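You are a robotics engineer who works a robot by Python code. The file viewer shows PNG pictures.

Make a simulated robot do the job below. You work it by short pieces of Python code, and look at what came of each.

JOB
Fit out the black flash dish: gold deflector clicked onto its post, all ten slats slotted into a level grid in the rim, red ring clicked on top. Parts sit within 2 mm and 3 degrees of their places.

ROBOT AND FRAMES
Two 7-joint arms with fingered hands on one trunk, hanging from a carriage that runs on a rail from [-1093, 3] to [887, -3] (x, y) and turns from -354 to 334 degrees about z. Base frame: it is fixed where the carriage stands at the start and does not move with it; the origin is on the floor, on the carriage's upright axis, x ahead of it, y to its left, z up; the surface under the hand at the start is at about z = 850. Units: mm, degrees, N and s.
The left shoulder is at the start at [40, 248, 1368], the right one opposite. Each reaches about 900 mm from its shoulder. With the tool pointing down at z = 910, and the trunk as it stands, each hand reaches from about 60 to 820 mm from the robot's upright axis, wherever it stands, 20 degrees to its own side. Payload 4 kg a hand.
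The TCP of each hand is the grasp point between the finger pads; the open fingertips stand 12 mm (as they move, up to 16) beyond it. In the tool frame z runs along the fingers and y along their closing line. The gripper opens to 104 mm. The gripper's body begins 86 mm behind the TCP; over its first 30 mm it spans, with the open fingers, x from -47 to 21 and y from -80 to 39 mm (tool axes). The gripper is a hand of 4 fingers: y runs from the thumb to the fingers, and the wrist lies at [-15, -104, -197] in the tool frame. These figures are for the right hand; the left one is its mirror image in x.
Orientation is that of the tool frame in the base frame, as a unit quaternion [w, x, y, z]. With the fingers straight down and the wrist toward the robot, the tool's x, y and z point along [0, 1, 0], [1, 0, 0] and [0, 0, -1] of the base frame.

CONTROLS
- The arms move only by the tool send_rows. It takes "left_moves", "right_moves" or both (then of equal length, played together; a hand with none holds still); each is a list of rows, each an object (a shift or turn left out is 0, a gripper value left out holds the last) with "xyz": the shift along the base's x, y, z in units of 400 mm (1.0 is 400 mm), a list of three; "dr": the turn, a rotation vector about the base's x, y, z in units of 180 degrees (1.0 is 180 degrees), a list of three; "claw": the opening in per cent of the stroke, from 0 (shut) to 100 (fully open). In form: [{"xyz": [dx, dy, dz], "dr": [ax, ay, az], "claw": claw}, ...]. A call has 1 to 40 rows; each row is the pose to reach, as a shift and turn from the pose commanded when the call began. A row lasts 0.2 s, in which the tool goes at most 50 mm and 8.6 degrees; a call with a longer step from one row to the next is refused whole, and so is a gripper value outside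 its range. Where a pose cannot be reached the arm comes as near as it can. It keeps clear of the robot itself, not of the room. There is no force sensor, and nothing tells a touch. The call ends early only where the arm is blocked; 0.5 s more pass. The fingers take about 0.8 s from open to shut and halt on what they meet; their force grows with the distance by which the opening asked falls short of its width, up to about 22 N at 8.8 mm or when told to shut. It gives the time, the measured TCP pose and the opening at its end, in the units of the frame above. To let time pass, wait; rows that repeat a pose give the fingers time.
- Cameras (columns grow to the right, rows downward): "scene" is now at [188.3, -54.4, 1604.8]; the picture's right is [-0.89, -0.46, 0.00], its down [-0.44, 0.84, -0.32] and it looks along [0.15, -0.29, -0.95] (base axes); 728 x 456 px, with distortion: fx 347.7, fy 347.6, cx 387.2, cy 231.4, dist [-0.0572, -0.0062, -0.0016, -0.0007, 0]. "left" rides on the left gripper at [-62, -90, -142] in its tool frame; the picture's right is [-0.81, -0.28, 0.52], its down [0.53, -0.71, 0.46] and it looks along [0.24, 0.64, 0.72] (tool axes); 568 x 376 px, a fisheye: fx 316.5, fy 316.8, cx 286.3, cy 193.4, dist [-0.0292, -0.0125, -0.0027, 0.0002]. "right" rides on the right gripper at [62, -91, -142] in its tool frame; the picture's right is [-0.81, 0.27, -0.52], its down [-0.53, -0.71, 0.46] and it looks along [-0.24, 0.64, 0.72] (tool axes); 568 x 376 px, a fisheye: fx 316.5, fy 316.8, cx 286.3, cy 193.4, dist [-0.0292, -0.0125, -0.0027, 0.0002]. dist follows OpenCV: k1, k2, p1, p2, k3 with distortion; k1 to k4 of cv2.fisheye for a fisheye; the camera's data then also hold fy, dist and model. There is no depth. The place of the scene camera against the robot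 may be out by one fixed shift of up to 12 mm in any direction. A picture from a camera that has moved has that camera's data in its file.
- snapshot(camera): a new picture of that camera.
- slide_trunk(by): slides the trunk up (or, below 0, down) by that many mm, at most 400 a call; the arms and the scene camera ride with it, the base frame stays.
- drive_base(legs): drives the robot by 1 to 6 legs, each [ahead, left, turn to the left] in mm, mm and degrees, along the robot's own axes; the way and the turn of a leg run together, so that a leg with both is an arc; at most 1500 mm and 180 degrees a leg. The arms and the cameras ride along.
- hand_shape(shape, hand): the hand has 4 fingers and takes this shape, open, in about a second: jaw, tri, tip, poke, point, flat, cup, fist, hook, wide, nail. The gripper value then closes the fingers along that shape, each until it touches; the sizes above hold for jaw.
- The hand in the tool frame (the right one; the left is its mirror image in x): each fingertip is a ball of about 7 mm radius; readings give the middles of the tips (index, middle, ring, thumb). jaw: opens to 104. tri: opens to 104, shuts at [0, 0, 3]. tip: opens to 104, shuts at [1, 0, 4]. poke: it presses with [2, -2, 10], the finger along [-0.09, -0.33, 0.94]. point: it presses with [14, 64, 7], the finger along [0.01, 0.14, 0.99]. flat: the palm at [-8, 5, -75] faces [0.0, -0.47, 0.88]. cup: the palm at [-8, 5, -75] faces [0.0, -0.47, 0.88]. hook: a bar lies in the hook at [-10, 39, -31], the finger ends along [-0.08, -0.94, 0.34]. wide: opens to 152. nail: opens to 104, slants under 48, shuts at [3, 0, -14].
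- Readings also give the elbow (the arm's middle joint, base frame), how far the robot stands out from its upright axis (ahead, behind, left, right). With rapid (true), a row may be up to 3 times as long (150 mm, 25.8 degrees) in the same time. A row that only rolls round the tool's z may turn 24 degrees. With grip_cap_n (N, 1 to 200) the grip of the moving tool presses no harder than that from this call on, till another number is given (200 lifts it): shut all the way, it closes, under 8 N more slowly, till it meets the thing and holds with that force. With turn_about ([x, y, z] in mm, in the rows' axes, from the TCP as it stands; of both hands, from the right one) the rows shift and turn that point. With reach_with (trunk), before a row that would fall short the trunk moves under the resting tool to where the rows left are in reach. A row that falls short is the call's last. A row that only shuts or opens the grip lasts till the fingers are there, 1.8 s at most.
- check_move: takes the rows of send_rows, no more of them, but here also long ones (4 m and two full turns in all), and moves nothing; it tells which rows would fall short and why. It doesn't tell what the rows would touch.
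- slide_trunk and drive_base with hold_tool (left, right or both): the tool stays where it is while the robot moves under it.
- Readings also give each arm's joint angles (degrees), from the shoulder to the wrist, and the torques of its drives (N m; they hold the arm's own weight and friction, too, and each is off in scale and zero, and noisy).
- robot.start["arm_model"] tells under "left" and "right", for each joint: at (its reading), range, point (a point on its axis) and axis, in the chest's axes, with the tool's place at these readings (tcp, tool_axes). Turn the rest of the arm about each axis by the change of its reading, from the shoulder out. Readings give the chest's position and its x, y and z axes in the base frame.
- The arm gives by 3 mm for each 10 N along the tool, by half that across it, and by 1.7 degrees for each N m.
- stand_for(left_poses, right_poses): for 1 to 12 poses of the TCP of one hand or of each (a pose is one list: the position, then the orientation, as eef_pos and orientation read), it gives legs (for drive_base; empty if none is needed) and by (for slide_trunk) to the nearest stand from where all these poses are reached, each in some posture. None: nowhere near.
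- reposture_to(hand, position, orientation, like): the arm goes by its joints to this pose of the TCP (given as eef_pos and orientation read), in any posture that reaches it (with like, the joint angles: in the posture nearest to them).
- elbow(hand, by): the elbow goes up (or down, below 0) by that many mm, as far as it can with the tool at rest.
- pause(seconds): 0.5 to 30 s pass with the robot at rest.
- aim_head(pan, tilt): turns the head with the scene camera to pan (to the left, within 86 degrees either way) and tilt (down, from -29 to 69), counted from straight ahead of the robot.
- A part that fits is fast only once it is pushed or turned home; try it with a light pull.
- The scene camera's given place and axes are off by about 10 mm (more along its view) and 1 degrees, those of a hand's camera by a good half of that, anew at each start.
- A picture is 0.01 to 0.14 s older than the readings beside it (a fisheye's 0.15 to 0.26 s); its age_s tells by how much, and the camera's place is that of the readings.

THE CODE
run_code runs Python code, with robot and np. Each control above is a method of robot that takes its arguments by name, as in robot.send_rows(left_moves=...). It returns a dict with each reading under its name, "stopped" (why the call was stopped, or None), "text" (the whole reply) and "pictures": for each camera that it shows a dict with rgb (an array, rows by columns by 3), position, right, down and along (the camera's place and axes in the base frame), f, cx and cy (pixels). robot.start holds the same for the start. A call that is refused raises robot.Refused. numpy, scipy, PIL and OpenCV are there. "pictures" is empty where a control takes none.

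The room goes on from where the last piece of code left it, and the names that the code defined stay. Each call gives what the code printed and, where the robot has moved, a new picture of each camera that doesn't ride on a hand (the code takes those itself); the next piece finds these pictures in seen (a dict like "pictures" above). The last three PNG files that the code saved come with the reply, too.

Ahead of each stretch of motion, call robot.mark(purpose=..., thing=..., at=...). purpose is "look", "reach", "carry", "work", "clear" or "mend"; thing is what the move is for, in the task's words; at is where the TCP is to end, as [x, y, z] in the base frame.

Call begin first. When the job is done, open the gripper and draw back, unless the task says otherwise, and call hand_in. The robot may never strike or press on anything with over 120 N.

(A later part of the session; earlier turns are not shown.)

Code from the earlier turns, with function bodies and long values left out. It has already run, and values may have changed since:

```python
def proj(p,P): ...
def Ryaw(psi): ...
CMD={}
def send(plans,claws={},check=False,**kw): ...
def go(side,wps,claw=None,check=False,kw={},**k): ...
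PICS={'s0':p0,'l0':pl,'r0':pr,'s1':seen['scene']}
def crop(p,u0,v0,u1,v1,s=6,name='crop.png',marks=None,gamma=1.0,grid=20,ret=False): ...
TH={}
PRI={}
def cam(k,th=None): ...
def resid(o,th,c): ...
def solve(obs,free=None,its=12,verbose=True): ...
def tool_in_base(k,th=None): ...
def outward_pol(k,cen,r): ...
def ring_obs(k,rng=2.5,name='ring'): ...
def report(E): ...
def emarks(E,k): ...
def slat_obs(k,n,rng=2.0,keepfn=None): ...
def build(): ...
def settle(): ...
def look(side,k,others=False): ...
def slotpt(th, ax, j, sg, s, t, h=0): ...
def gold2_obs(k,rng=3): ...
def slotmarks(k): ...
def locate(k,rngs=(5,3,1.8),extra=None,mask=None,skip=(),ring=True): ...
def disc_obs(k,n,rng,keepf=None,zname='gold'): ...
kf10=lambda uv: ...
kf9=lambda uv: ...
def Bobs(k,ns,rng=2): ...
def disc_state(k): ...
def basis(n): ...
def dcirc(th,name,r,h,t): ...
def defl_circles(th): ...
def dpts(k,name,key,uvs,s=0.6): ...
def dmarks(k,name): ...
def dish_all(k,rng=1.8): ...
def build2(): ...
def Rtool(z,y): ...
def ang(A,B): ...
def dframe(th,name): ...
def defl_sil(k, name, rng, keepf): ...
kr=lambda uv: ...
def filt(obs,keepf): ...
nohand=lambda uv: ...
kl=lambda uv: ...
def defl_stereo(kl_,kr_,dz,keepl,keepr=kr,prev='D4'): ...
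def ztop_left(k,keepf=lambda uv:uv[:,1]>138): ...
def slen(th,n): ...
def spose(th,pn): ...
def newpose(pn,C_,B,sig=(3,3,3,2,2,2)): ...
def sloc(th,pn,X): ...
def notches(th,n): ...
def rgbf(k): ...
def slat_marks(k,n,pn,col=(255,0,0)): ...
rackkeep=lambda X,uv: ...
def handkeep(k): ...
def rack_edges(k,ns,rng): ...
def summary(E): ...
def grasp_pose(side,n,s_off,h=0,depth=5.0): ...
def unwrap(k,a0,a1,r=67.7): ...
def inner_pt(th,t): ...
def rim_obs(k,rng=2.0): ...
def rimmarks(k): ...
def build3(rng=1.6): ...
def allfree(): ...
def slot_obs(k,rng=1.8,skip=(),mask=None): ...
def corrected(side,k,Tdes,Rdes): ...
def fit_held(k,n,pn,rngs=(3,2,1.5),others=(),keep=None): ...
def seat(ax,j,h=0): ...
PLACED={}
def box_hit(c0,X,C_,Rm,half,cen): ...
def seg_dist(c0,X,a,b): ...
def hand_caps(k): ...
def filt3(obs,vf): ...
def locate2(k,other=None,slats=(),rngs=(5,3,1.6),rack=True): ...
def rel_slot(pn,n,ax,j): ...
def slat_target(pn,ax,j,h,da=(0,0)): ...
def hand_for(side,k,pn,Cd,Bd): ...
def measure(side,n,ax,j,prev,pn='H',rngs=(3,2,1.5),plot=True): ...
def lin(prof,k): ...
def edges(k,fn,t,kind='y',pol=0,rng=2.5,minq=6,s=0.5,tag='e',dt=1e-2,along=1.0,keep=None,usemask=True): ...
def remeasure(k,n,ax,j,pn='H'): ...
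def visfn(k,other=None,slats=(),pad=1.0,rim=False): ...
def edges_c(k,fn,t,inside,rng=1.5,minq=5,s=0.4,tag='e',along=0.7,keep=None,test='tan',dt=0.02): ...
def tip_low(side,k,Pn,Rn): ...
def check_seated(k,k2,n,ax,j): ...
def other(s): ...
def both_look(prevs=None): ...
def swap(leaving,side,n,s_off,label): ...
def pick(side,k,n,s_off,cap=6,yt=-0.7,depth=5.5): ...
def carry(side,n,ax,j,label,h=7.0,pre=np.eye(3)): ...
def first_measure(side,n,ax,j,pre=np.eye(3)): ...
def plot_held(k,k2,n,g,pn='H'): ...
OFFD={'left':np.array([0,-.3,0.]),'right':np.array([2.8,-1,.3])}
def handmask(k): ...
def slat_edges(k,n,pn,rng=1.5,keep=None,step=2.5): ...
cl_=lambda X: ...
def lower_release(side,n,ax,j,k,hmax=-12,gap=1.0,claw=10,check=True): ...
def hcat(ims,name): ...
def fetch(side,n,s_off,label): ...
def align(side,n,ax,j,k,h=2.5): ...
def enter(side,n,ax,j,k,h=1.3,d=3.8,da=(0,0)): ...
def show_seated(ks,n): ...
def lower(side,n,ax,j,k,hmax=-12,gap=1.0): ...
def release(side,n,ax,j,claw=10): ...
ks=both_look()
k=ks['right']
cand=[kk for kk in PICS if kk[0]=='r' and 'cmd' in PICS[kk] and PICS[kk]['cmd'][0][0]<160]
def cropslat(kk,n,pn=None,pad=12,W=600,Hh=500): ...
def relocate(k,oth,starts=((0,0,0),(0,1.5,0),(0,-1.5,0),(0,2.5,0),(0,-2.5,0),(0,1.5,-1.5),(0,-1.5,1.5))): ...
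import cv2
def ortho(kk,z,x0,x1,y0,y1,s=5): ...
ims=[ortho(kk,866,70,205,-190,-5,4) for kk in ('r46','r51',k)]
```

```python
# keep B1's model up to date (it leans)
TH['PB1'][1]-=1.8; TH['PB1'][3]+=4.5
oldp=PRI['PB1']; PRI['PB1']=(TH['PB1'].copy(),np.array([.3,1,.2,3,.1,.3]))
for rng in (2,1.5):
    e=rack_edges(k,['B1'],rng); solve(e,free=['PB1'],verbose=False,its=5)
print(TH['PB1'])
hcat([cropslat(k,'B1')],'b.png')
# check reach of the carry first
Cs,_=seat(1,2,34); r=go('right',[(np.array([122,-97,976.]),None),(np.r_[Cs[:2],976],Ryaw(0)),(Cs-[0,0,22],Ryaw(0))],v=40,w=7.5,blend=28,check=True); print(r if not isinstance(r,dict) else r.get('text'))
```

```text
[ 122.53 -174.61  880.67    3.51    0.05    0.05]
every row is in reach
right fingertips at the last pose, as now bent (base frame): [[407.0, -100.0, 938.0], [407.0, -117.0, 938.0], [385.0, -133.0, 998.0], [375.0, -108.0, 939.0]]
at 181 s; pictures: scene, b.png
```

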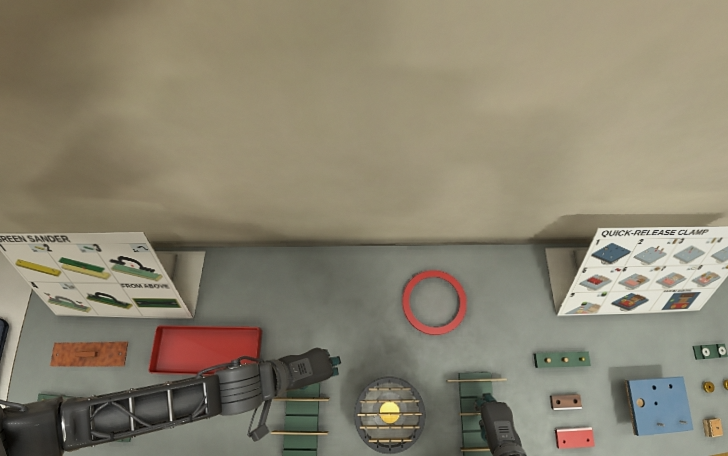

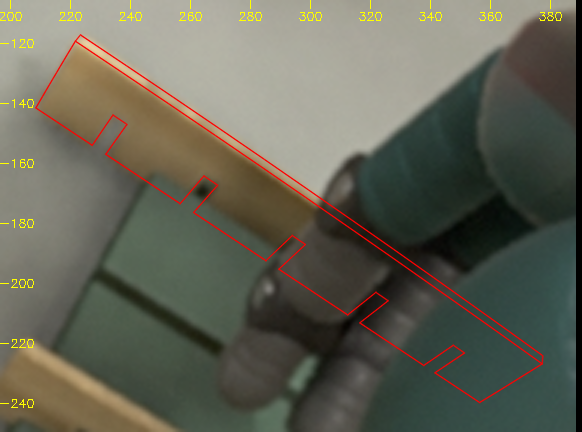

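```python
pick('right',k,'B3',0,cap=6,yt=-1.0,depth=5.0)
carry('right','B3',1,2,'short slat',h=9)
k,g=first_measure('right','B3',1,2)
```

```text
gripped [[8.7, 5.7, 5.3], [-7.8, 6.7, 3.6], [-24.9, -6.6, -56.8], [-0.8, -8.1, 2.5]] 0.0
right meas [ 390.4 -103.9  962.3] cmd [ 389.75 -106.29  962.64] yaw -0.32 zaxis(deg) [-0.08 -0.24] w 0.0 q [4.4, 29.6, -82.6, 108.3, 15.3, -43.0, -12.1] el [-46.7, -62.5, 1255.3]
t 188.2 base [334.3, 0.5, -90.7] chest z 1550.0 out [251.0, 94.0, 595.0, 447.0]
[[8.7, 5.0, 3.4], [-9.1, 6.7, 4.4], [-24.5, -2.6, -66.3], [-0.8, -8.1, 2.5]]
B3: along 3.84 | across ends -1.10 6.52 | bottom height ends 9.40 8.51 | roll 4.60 pitch 0.72 yaw 4.57
  inliers 104 in tool [ 1.24 -1.29 -2.16] turn in grip [ 4.69 -0.36 -4.67] tool-cmd [ 1.58  0.67 -0.98]
at 188 s; pictures: scene, a.png
```

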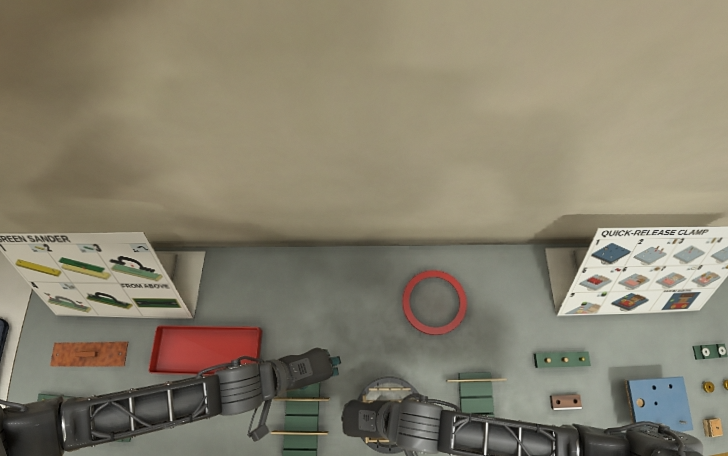

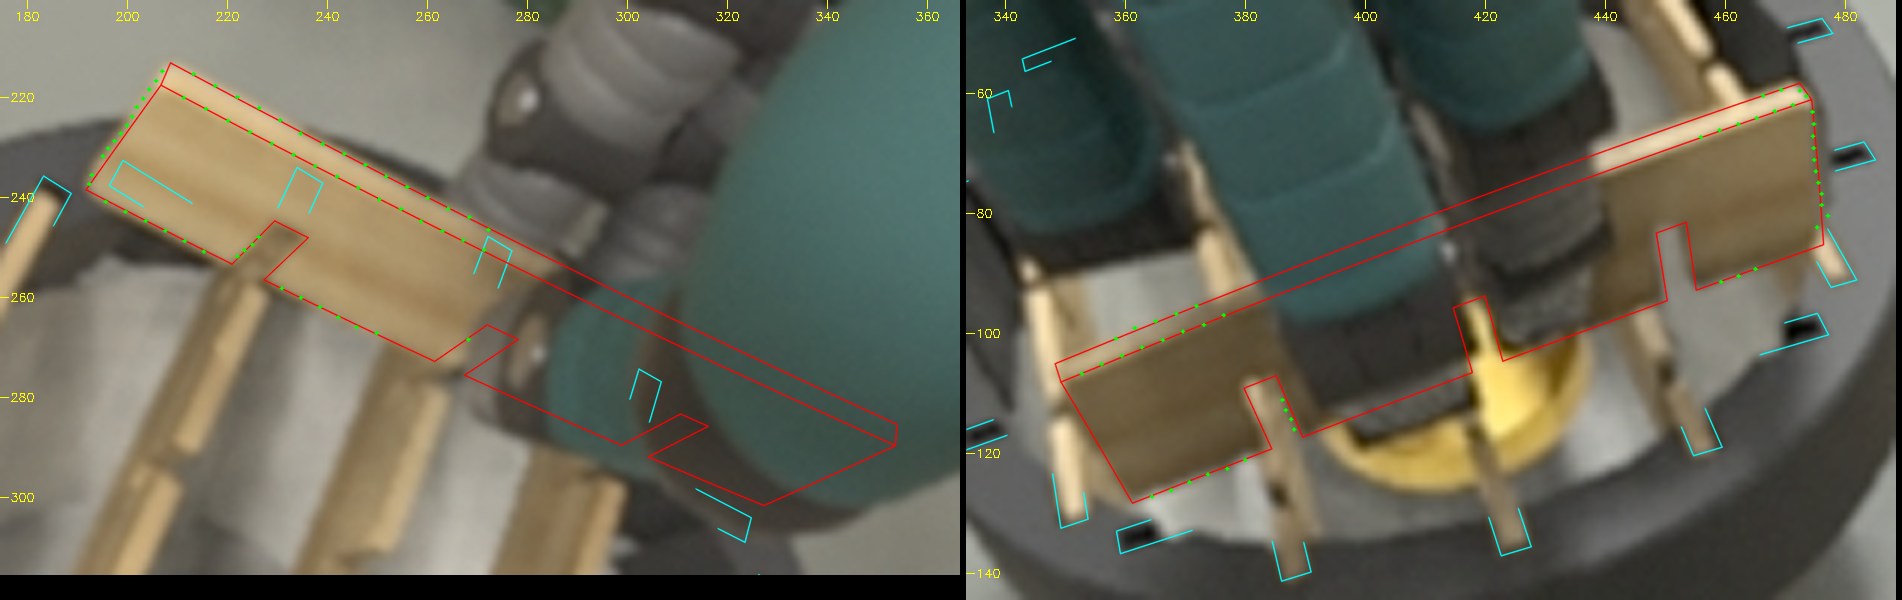

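```python
k,g=align('right','B3',1,2,k,h=2.8)
```

```text
B3: along -1.37 | across ends -0.39 0.13 | bottom height ends 2.77 2.85 | roll 0.37 pitch -0.05 yaw 0.31
  moved in grip [0.03 0.05 0.11] [0.1  0.09 0.14] sd [0.08 0.07 0.09 0.2  0.15 0.14] tool-cmd [ 1.83 -0.76 -1.09]
at 190 s; pictures: scene, a.png
```

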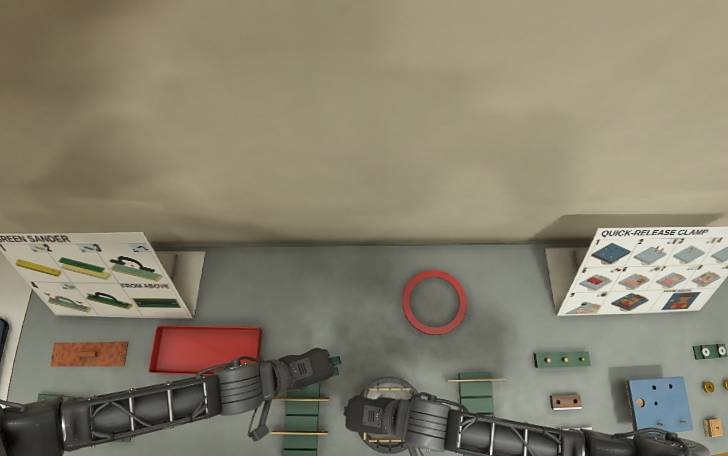

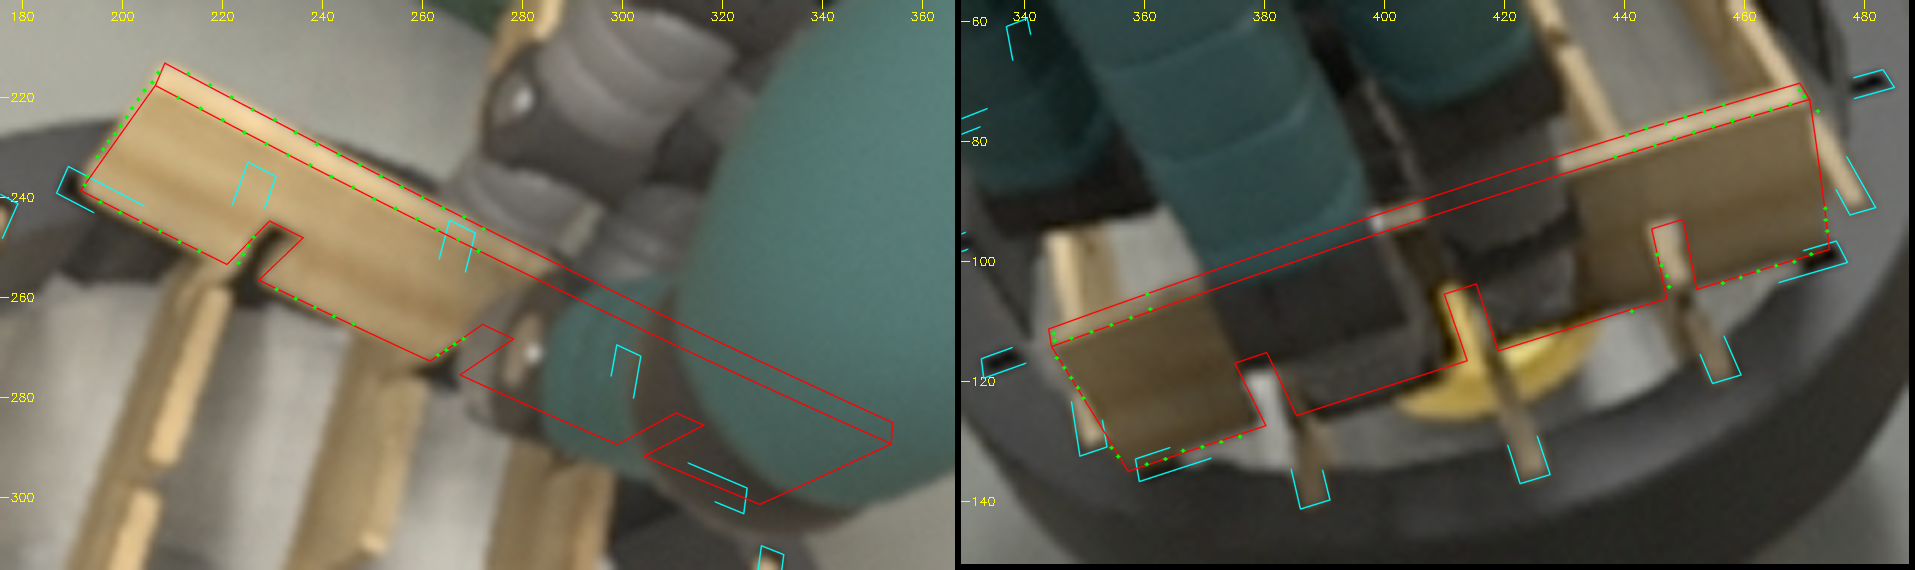

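```python
k,g=enter('right','B3',1,2,k,h=1.5,d=4.5,da=(0.15,0))
```

```text
step [-0.28  1.54 -1.3 ]
B3: along 0.40 | across ends -0.70 -0.25 | bottom height ends -2.28 -2.15 | roll -0.22 pitch -0.07 yaw 0.27
  moved in grip [ 0.02 -0.03  0.04] [-0.01 -0.    0.43] sd [0.09 0.07 0.09 0.25 0.17 0.16] tool-cmd [ 2.2  -0.53 -0.33]
at 192 s; pictures: scene, a.png
```

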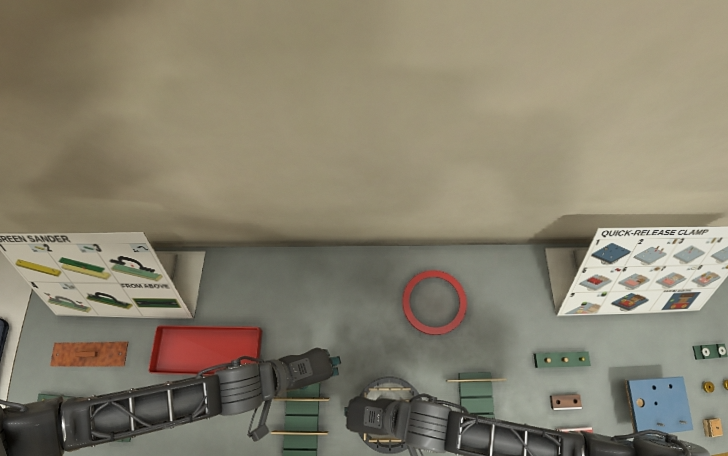

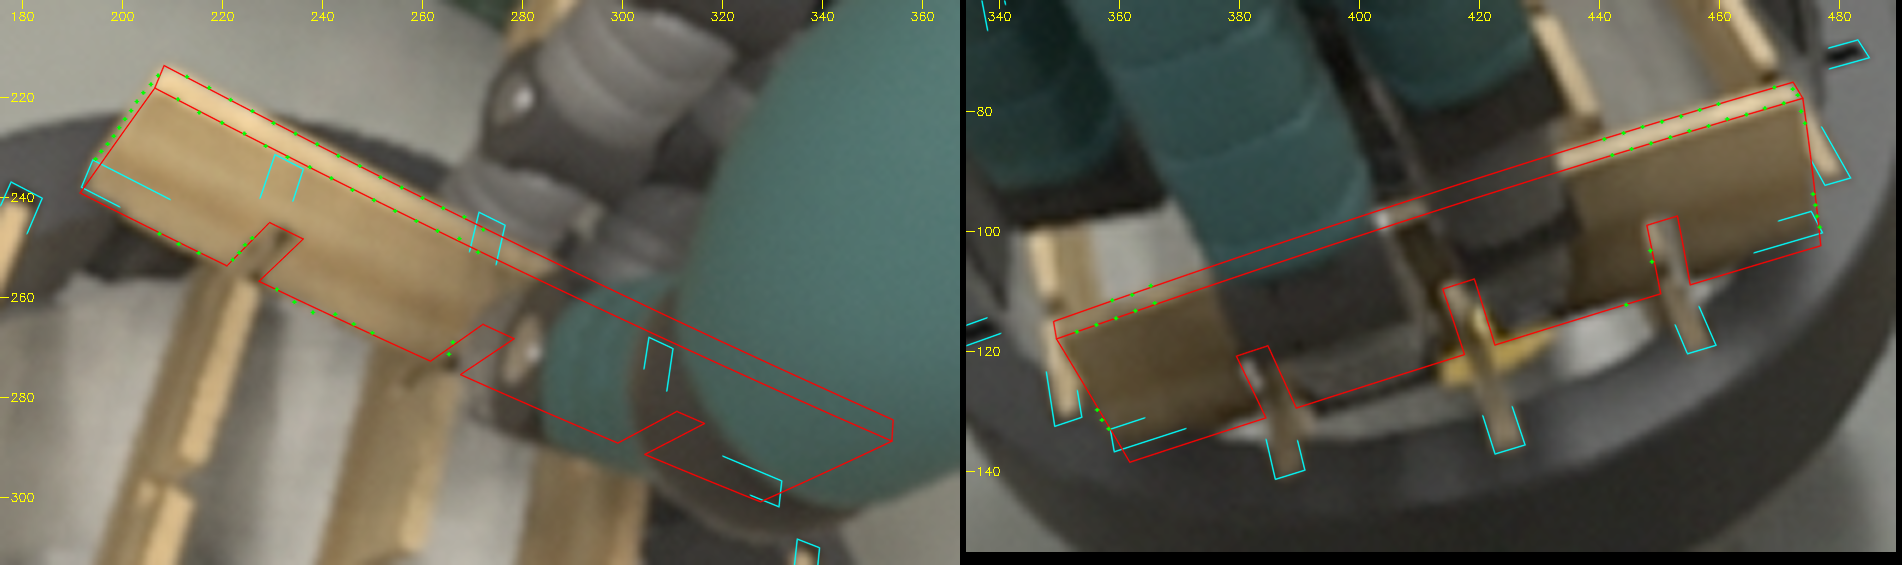

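```python
k,g=lower('right','B3',1,2,k,hmax=-14,gap=0.3)
```

```text
insert to -9.528931796449864 step [-0.4  -0.37 -7.32]
B3: along 0.48 | across ends 0.30 0.52 | bottom height ends -9.03 -8.66 | roll 0.20 pitch -0.23 yaw 0.13
  moved in grip [-0.11 -0.01 -0.03] [ 0.35 -0.21 -0.13] sd [0.09 0.08 0.1  0.24 0.17 0.16] tool-cmd [ 2.   -0.13  0.38]
at 193 s; pictures: scene, a.png
```

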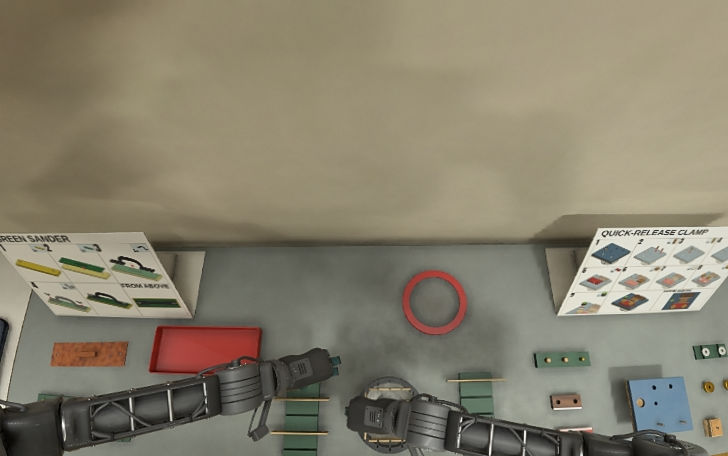

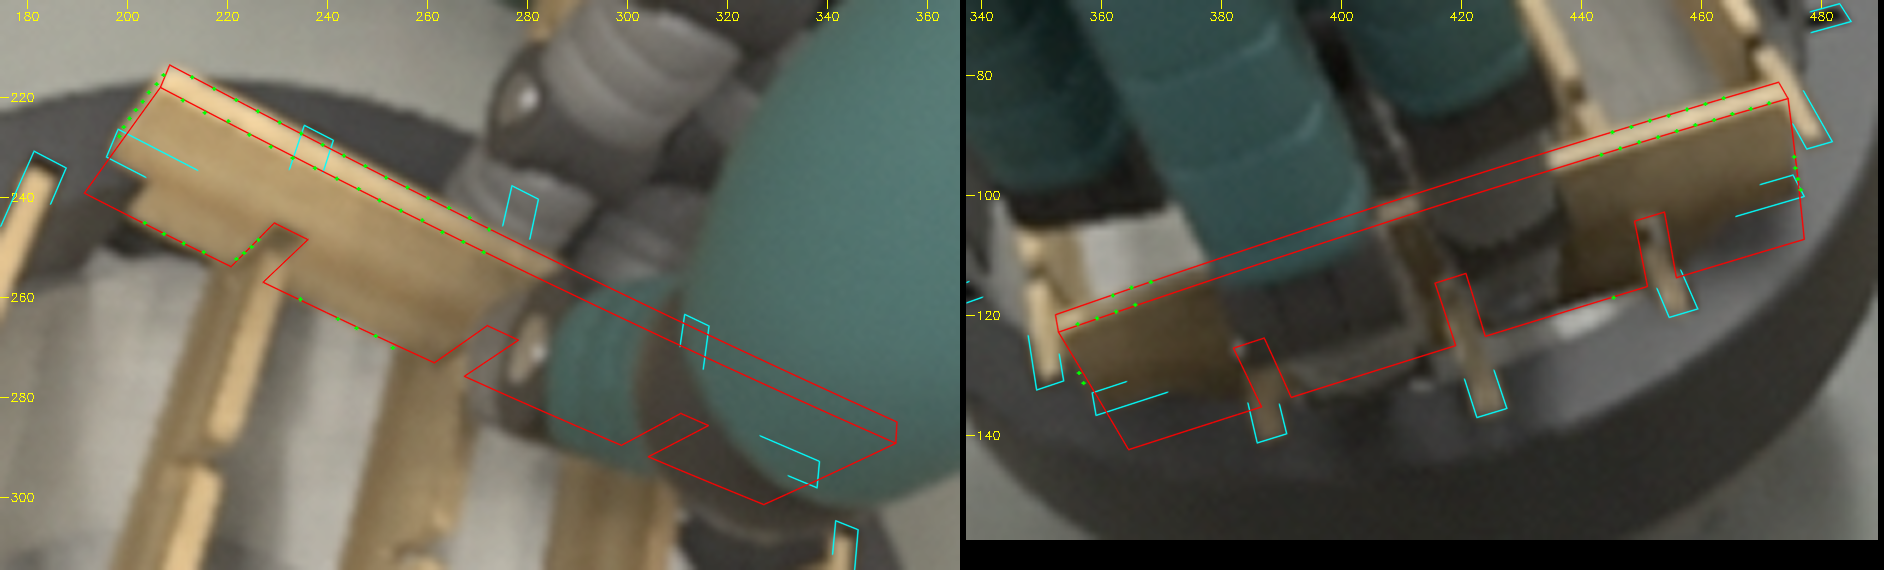

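```python
def release(side,n,ax,j,k,claw=10,da=(0,0),gain=1.0):
    Cd,Bd=slat_target('H',ax,j,-9,da); Pn,Rn=hand_for(side,k,'H',Cd,Bd); P0,R0=CMD[side]; Pn=P0+(Pn-P0)*[gain,gain,0]; Rn=R0
    print('step',Pn-P0)
    robot.mark(purpose='clear',thing='slat',at=[float(x) for x in Pn])
    if np.linalg.norm(Pn-P0)>0.25: send({side:[(Pn,Rn)]*3},{side:[None,None,claw]})
    else: send({side:[(P0,R0)]},{side:claw})
    settle()
    ks=both_look()
    g=check_seated(ks[side],ks[other(side)],n,ax,j); show_seated(ks,n)
    return ks,g
ks,g=release('right','B3',1,2,k)
```

```text
step [ 0.33 -0.39  0.  ]
B3: along -0.14 | across ends 0.18 0.26 | bottom height ends -25.22 -25.76 | roll -0.05 pitch 0.32 yaw 0.05
  points 41 sd [0.1  0.7  0.12 0.29 0.25 0.19]
at 195 s; pictures: scene, a.png
```

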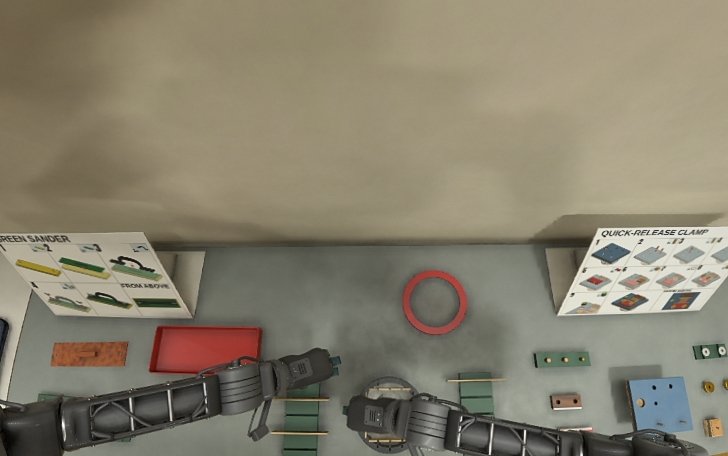

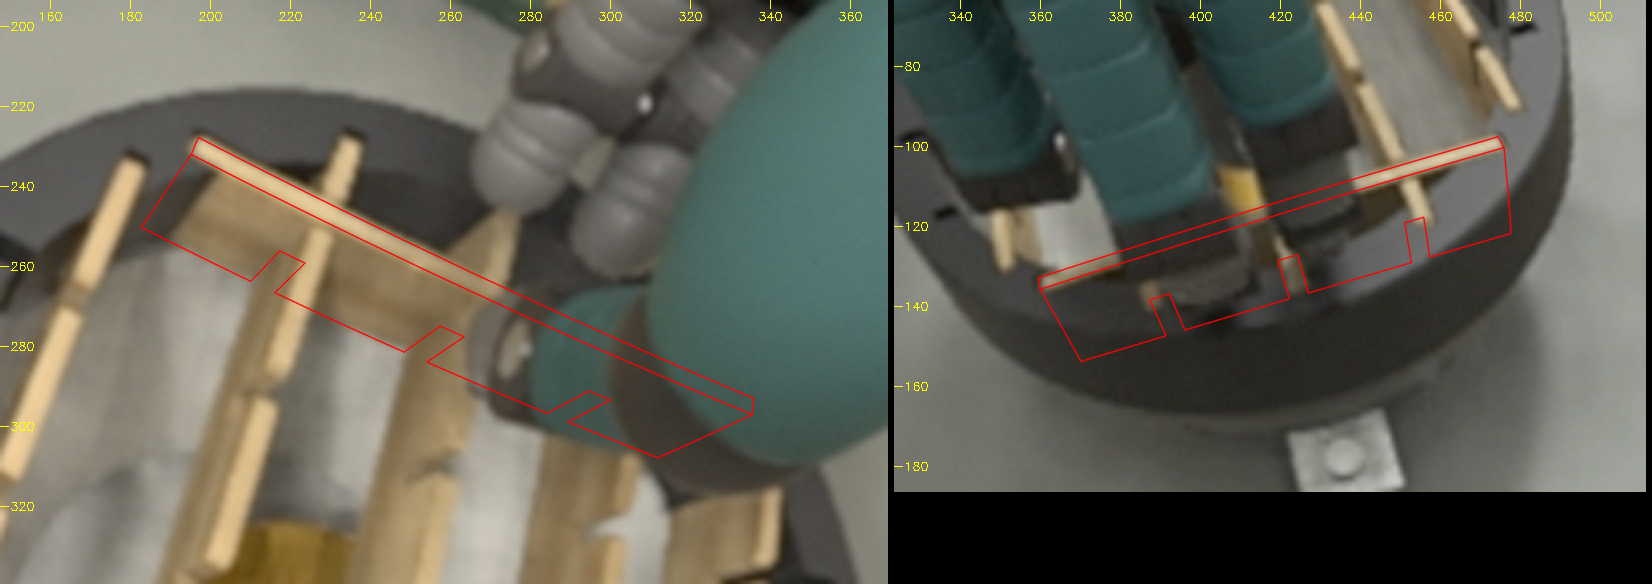

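```python
fetch('right','B5',0,'short slat')
ks=both_look()
k=ks['right']; T,A=tool_in_base(k); print('tool-cmd',T-CMD['right'][0])
hcat([crop(PICS[k],100,50,460,376,2,gamma=0.8,ret=True,marks=slat_marks(k,'B5','PB5')+slat_marks(k,'B1','PB1')),cropslat(k,'B5'),crop(PICS[ks['left']],310,10,500,170,3,gamma=0.8,ret=True)],'a.png')
```

```text
right meas [122.2 -20.7 894.5] cmd [120.45 -20.35 895.7 ] yaw -90.46 zaxis(deg) [0.12 0.11] w 17.1 q [-54.1, 36.8, -38.3, 102.1, -76.8, -39.8, 108.7] el [-88.1, 171.2, 1372.3]
t 198.9 base [334.3, 0.5, -90.7] chest z 1549.1 out [251.0, 244.0, 596.0, 510.0]
tool-cmd [ 3.65 -1.92 -1.06]
at 199 s; pictures: scene, a.png
```

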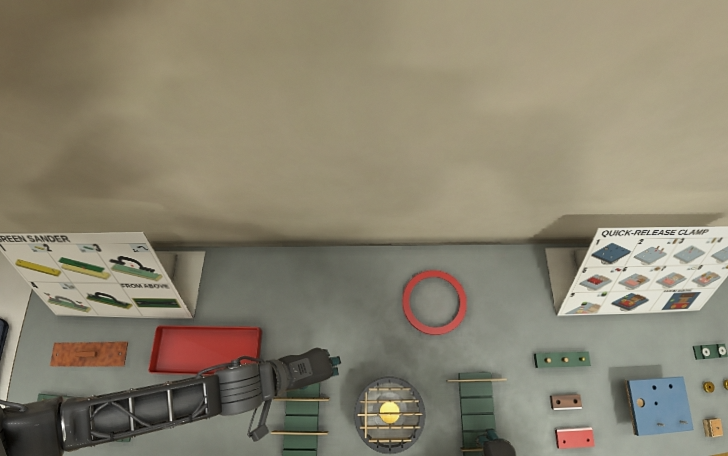

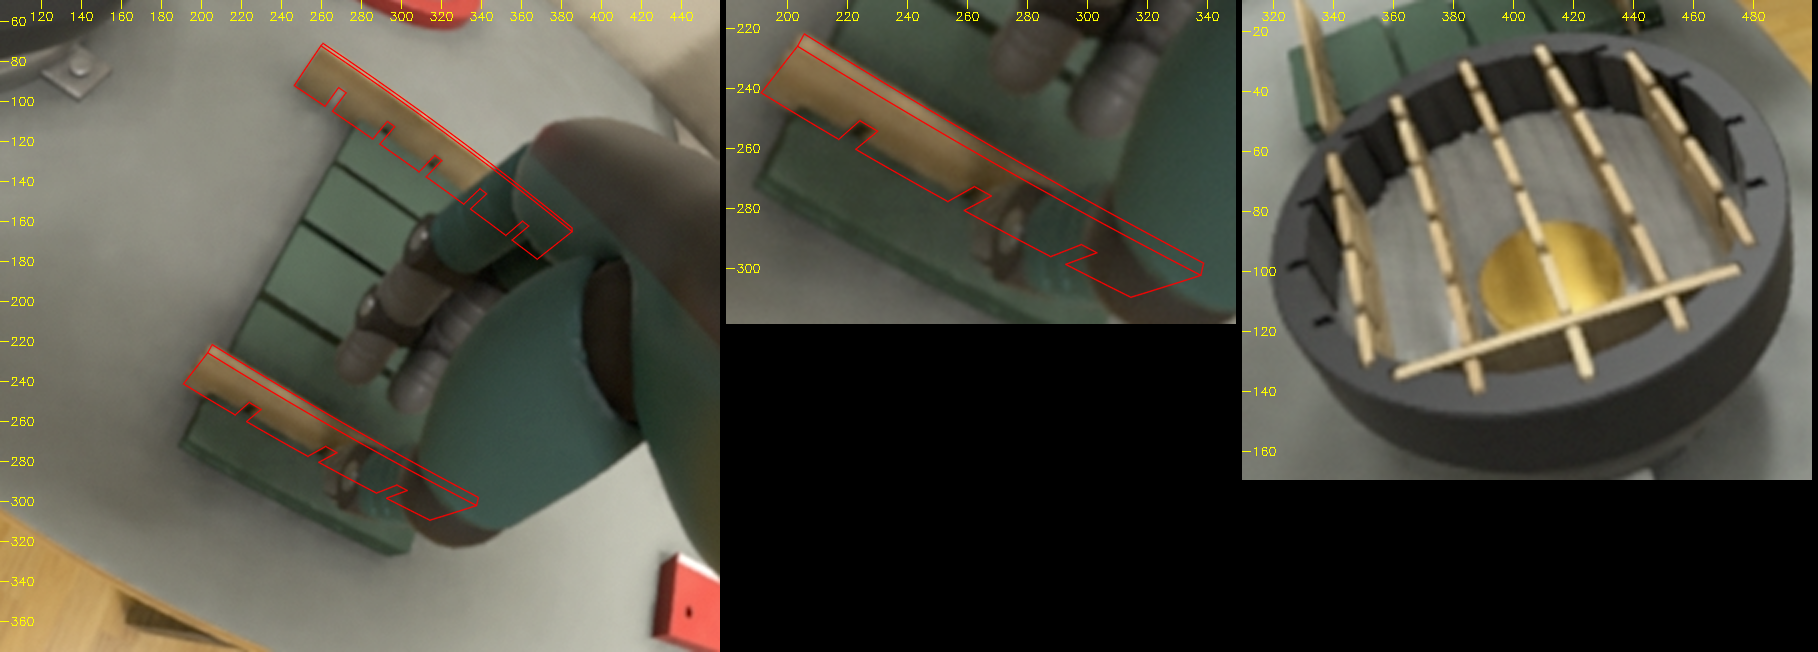

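```python
def reach_ok(side,wps):
    r=go(side,wps,v=40,w=7.5,blend=28,check=True); t=r if not isinstance(r,dict) else r.get('text'); return t
Cs,_=seat(1,-2,34); t=reach_ok('right',[(np.array([122,-21,976.]),None),(np.r_[Cs[:2],976],Ryaw(0)),(Cs-[0,0,22],Ryaw(0))]); print(t)
```

```text
every row is in reach
right fingertips at the last pose, as now bent (base frame): [[300.0, -99.0, 938.0], [300.0, -117.0, 938.0], [277.0, -133.0, 997.0], [267.0, -108.0, 939.0]]
at 199 s; pictures: scene
```

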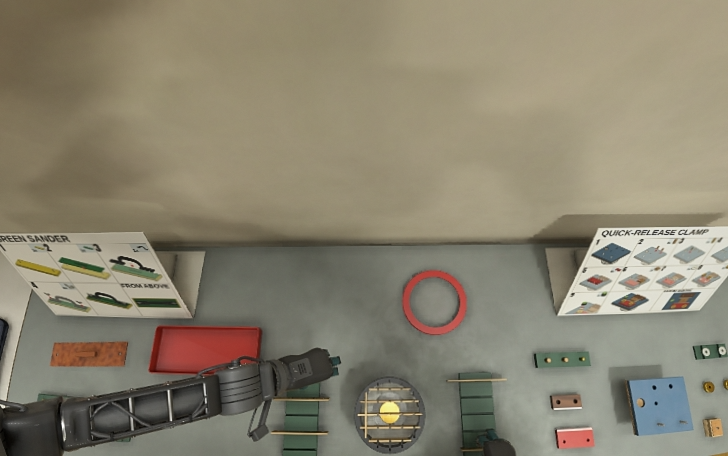

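```python
OFFD['right']=np.array([1.9,0.0,-0.6])
pick('right',k,'B5',0,cap=6,yt=-1.0,depth=5.0)
carry('right','B5',1,-2,'short slat',h=8)
k,g=first_measure('right','B5',1,-2)
```

```text
gripped [[8.6, 5.1, 4.2], [-8.5, 5.2, 3.6], [-24.5, -7.1, -56.3], [0.1, -8.7, 2.8]] 0.0
right meas [ 283.5 -106.2  961.4] cmd [ 282.31 -107.97  962.27] yaw -0.16 zaxis(deg) [-0.08 -0.08] w 0.0 q [16.7, 47.6, -95.2, 116.2, 16.5, -31.5, -4.1] el [-135.7, -100.9, 1316.9]
t 205.7 base [334.3, 0.5, -90.7] chest z 1549.1 out [251.0, 94.0, 595.0, 535.0]
[[9.0, 4.5, 4.8], [-8.1, 5.8, 4.4], [-25.5, -4.2, -66.5], [0.6, -8.6, 3.3]]
B5: along 1.11 | across ends -3.83 6.87 | bottom height ends 8.35 7.42 | roll 4.72 pitch 0.83 yaw 6.42
  inliers 108 in tool [ 1.01 -1.96 -0.24] turn in grip [ 4.59 -0.81 -6.26] tool-cmd [3.38 0.57 0.22]
at 206 s; pictures: scene, a.png
```

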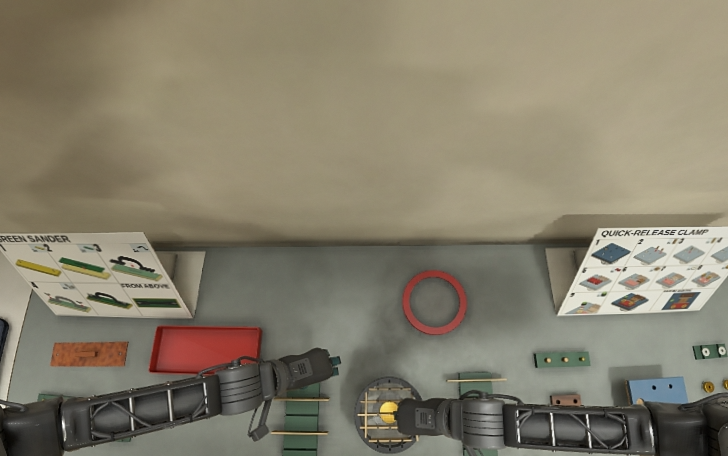

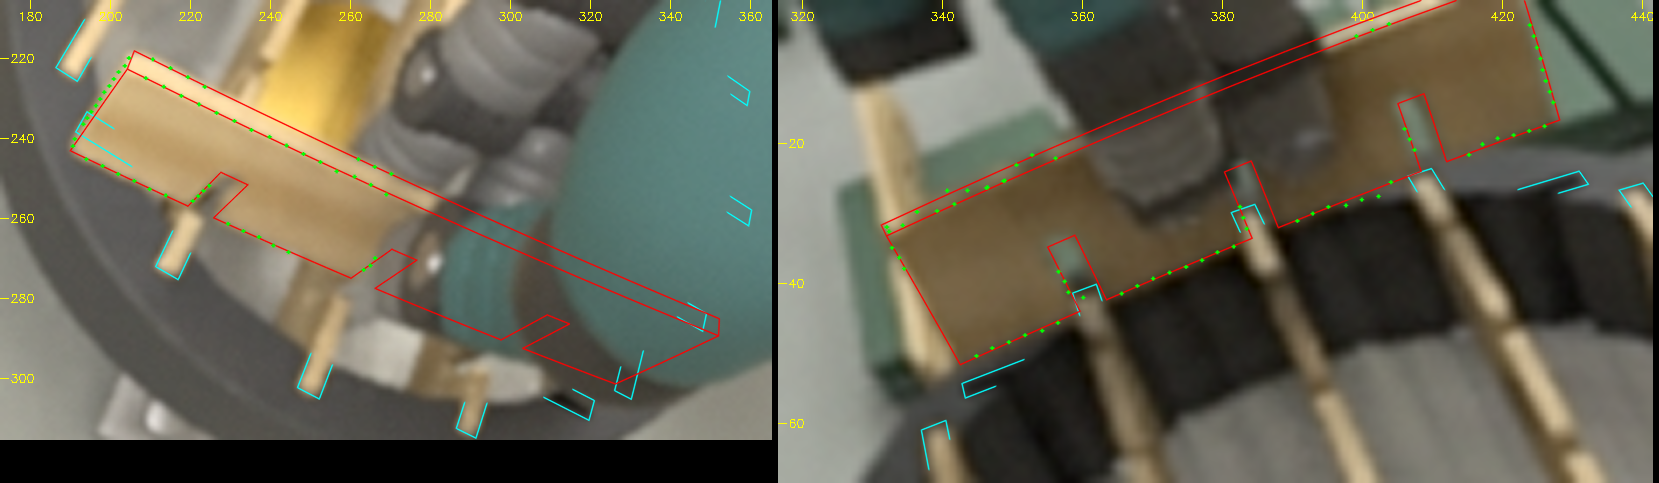

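```python
k,g=align('right','B5',1,-2,k,h=2.8)
```

```text
B5: along -0.56 | across ends 1.66 -0.19 | bottom height ends 2.98 2.84 | roll 0.18 pitch 0.09 yaw -1.12
  moved in grip [-0.06 -0.07  0.02] [-0.15  0.31 -1.26] sd [0.11 0.06 0.08 0.24 0.14 0.18] tool-cmd [2.78 0.12 0.29]
at 207 s; pictures: scene, a.png
```

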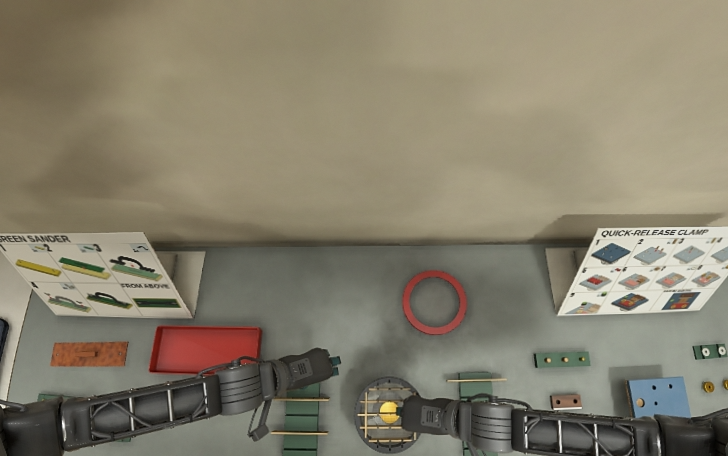

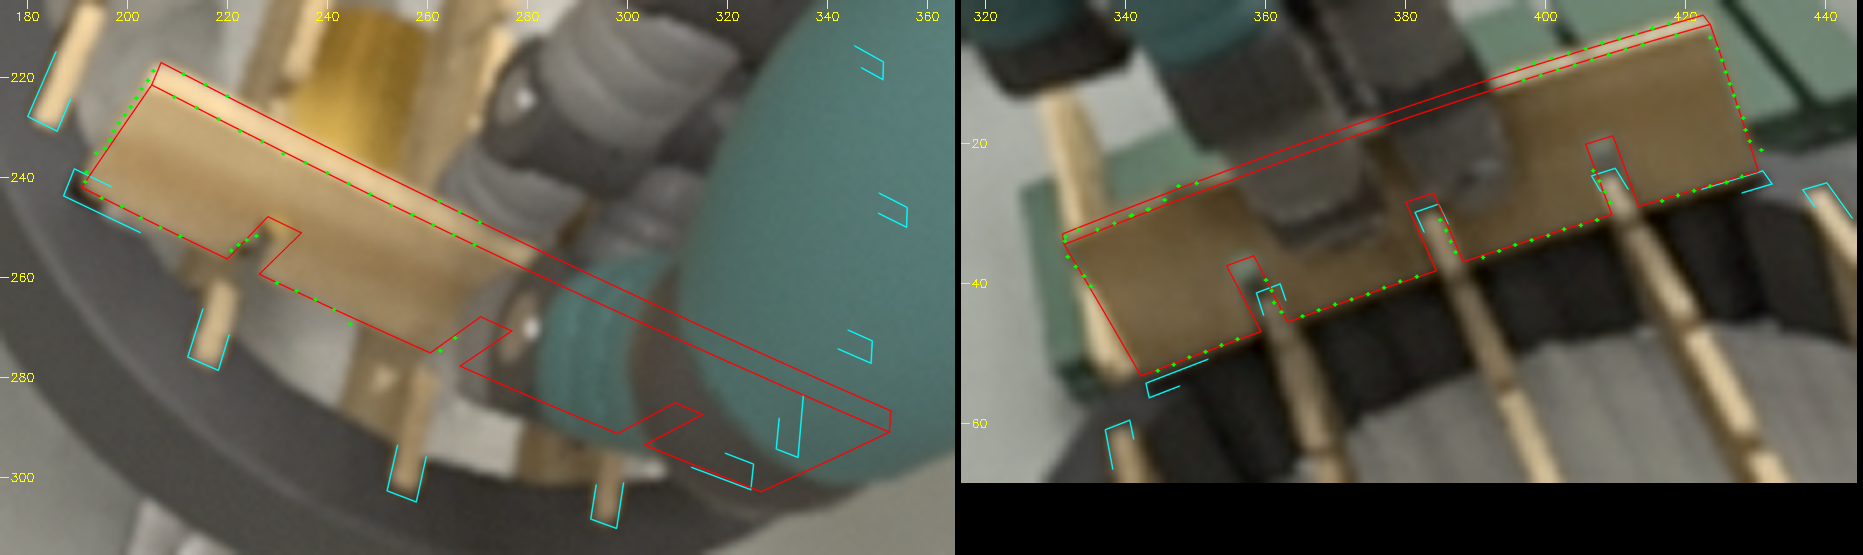

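```python
k,g=enter('right','B5',1,-2,k,h=1.6,d=4.2)
```

```text
step [ 0.68  0.56 -1.31]
B5: along -0.59 | across ends -0.05 -0.53 | bottom height ends -0.49 -4.15 | roll -0.94 pitch 2.21 yaw -0.28
  moved in grip [-0.14  0.53  0.35] [-0.42  2.08  0.08] sd [0.13 0.07 0.08 0.33 0.16 0.22] tool-cmd [ 2.8  -0.05  0.22]
at 209 s; pictures: scene, a.png
```

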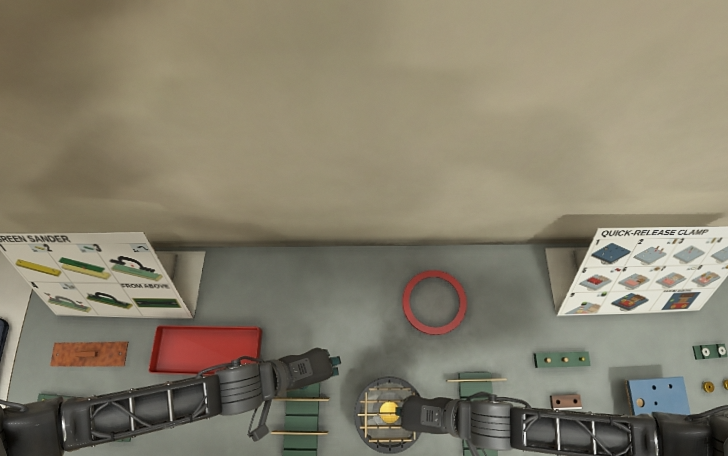

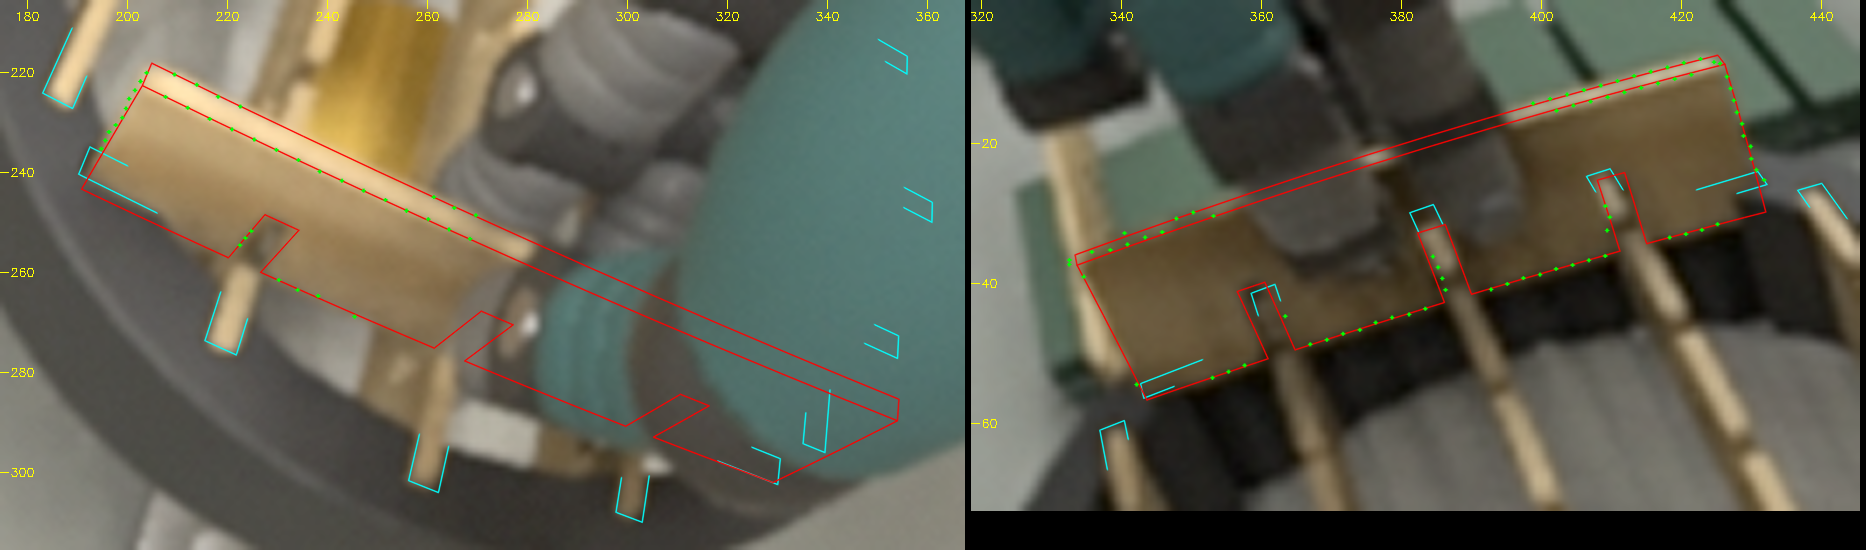

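```python
P0,R0=CMD['right']
Cd,Bd=slat_target('H',1,-2,-3.5,(0.25,0.0)); P2,R2=hand_for('right',k,'H',Cd,Bd)
print(P2-P0)
go('right',[(P0+[-0.15,1.0,0.2],R0),(P2,R2)],v=1.5,w=1.2,blend=0.1); settle()
k,g=measure('right','B5',1,-2,k)
```

```text
[ 0.12 -0.09 -1.26]
B5: along 0.44 | across ends 0.12 0.49 | bottom height ends -5.29 -3.05 | roll -0.93 pitch -1.35 yaw 0.21
  moved in grip [ 0.1  -0.19 -0.23] [-1.   -1.63 -0.05] sd [0.12 0.07 0.08 0.32 0.16 0.22] tool-cmd [ 1.99 -0.25 -0.23]
at 211 s; pictures: scene, a.png
```

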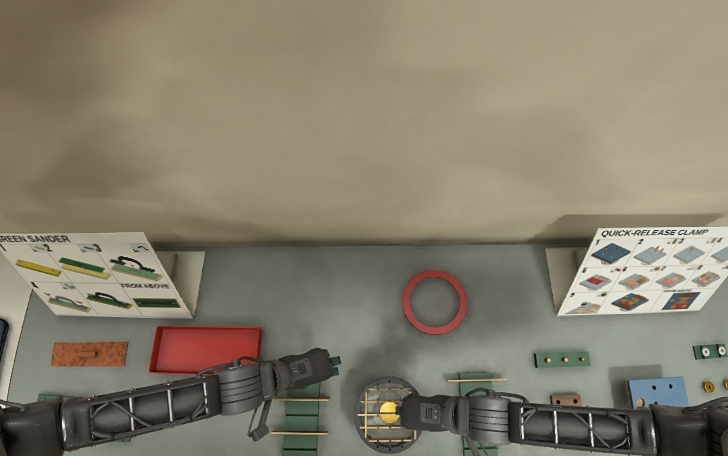

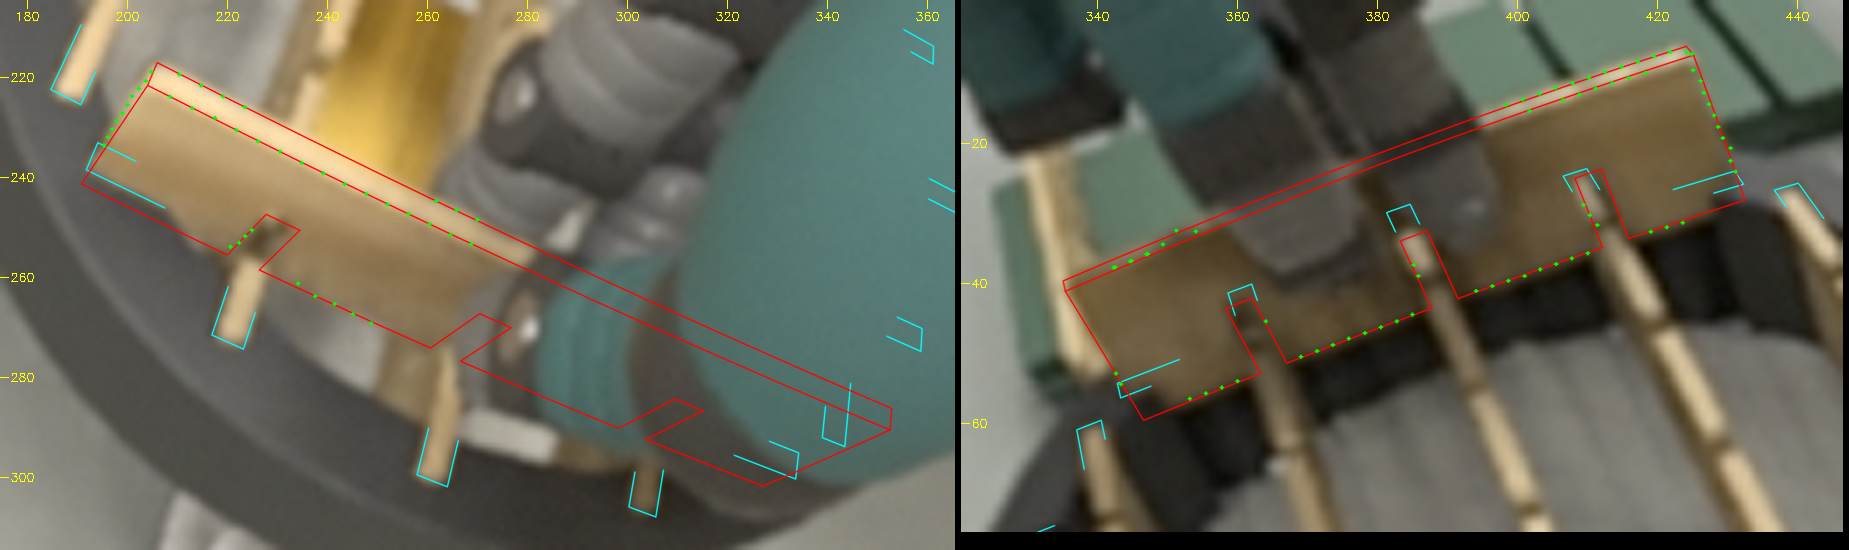

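```python
k,g=lower('right','B5',1,-2,k,hmax=-14,gap=0.3)
```

```text
insert to -11.067831202270963 step [ 0.7   0.13 -6.88]
B5: along -0.20 | across ends 0.06 0.04 | bottom height ends -10.79 -10.94 | roll 1.79 pitch 0.09 yaw -0.02
  moved in grip [ 0.1  -0.05 -0.03] [1.51 0.16 0.02] sd [0.12 0.08 0.08 0.32 0.16 0.21] tool-cmd [ 2.62 -0.38 -0.02]
at 212 s; pictures: scene, a.png
```

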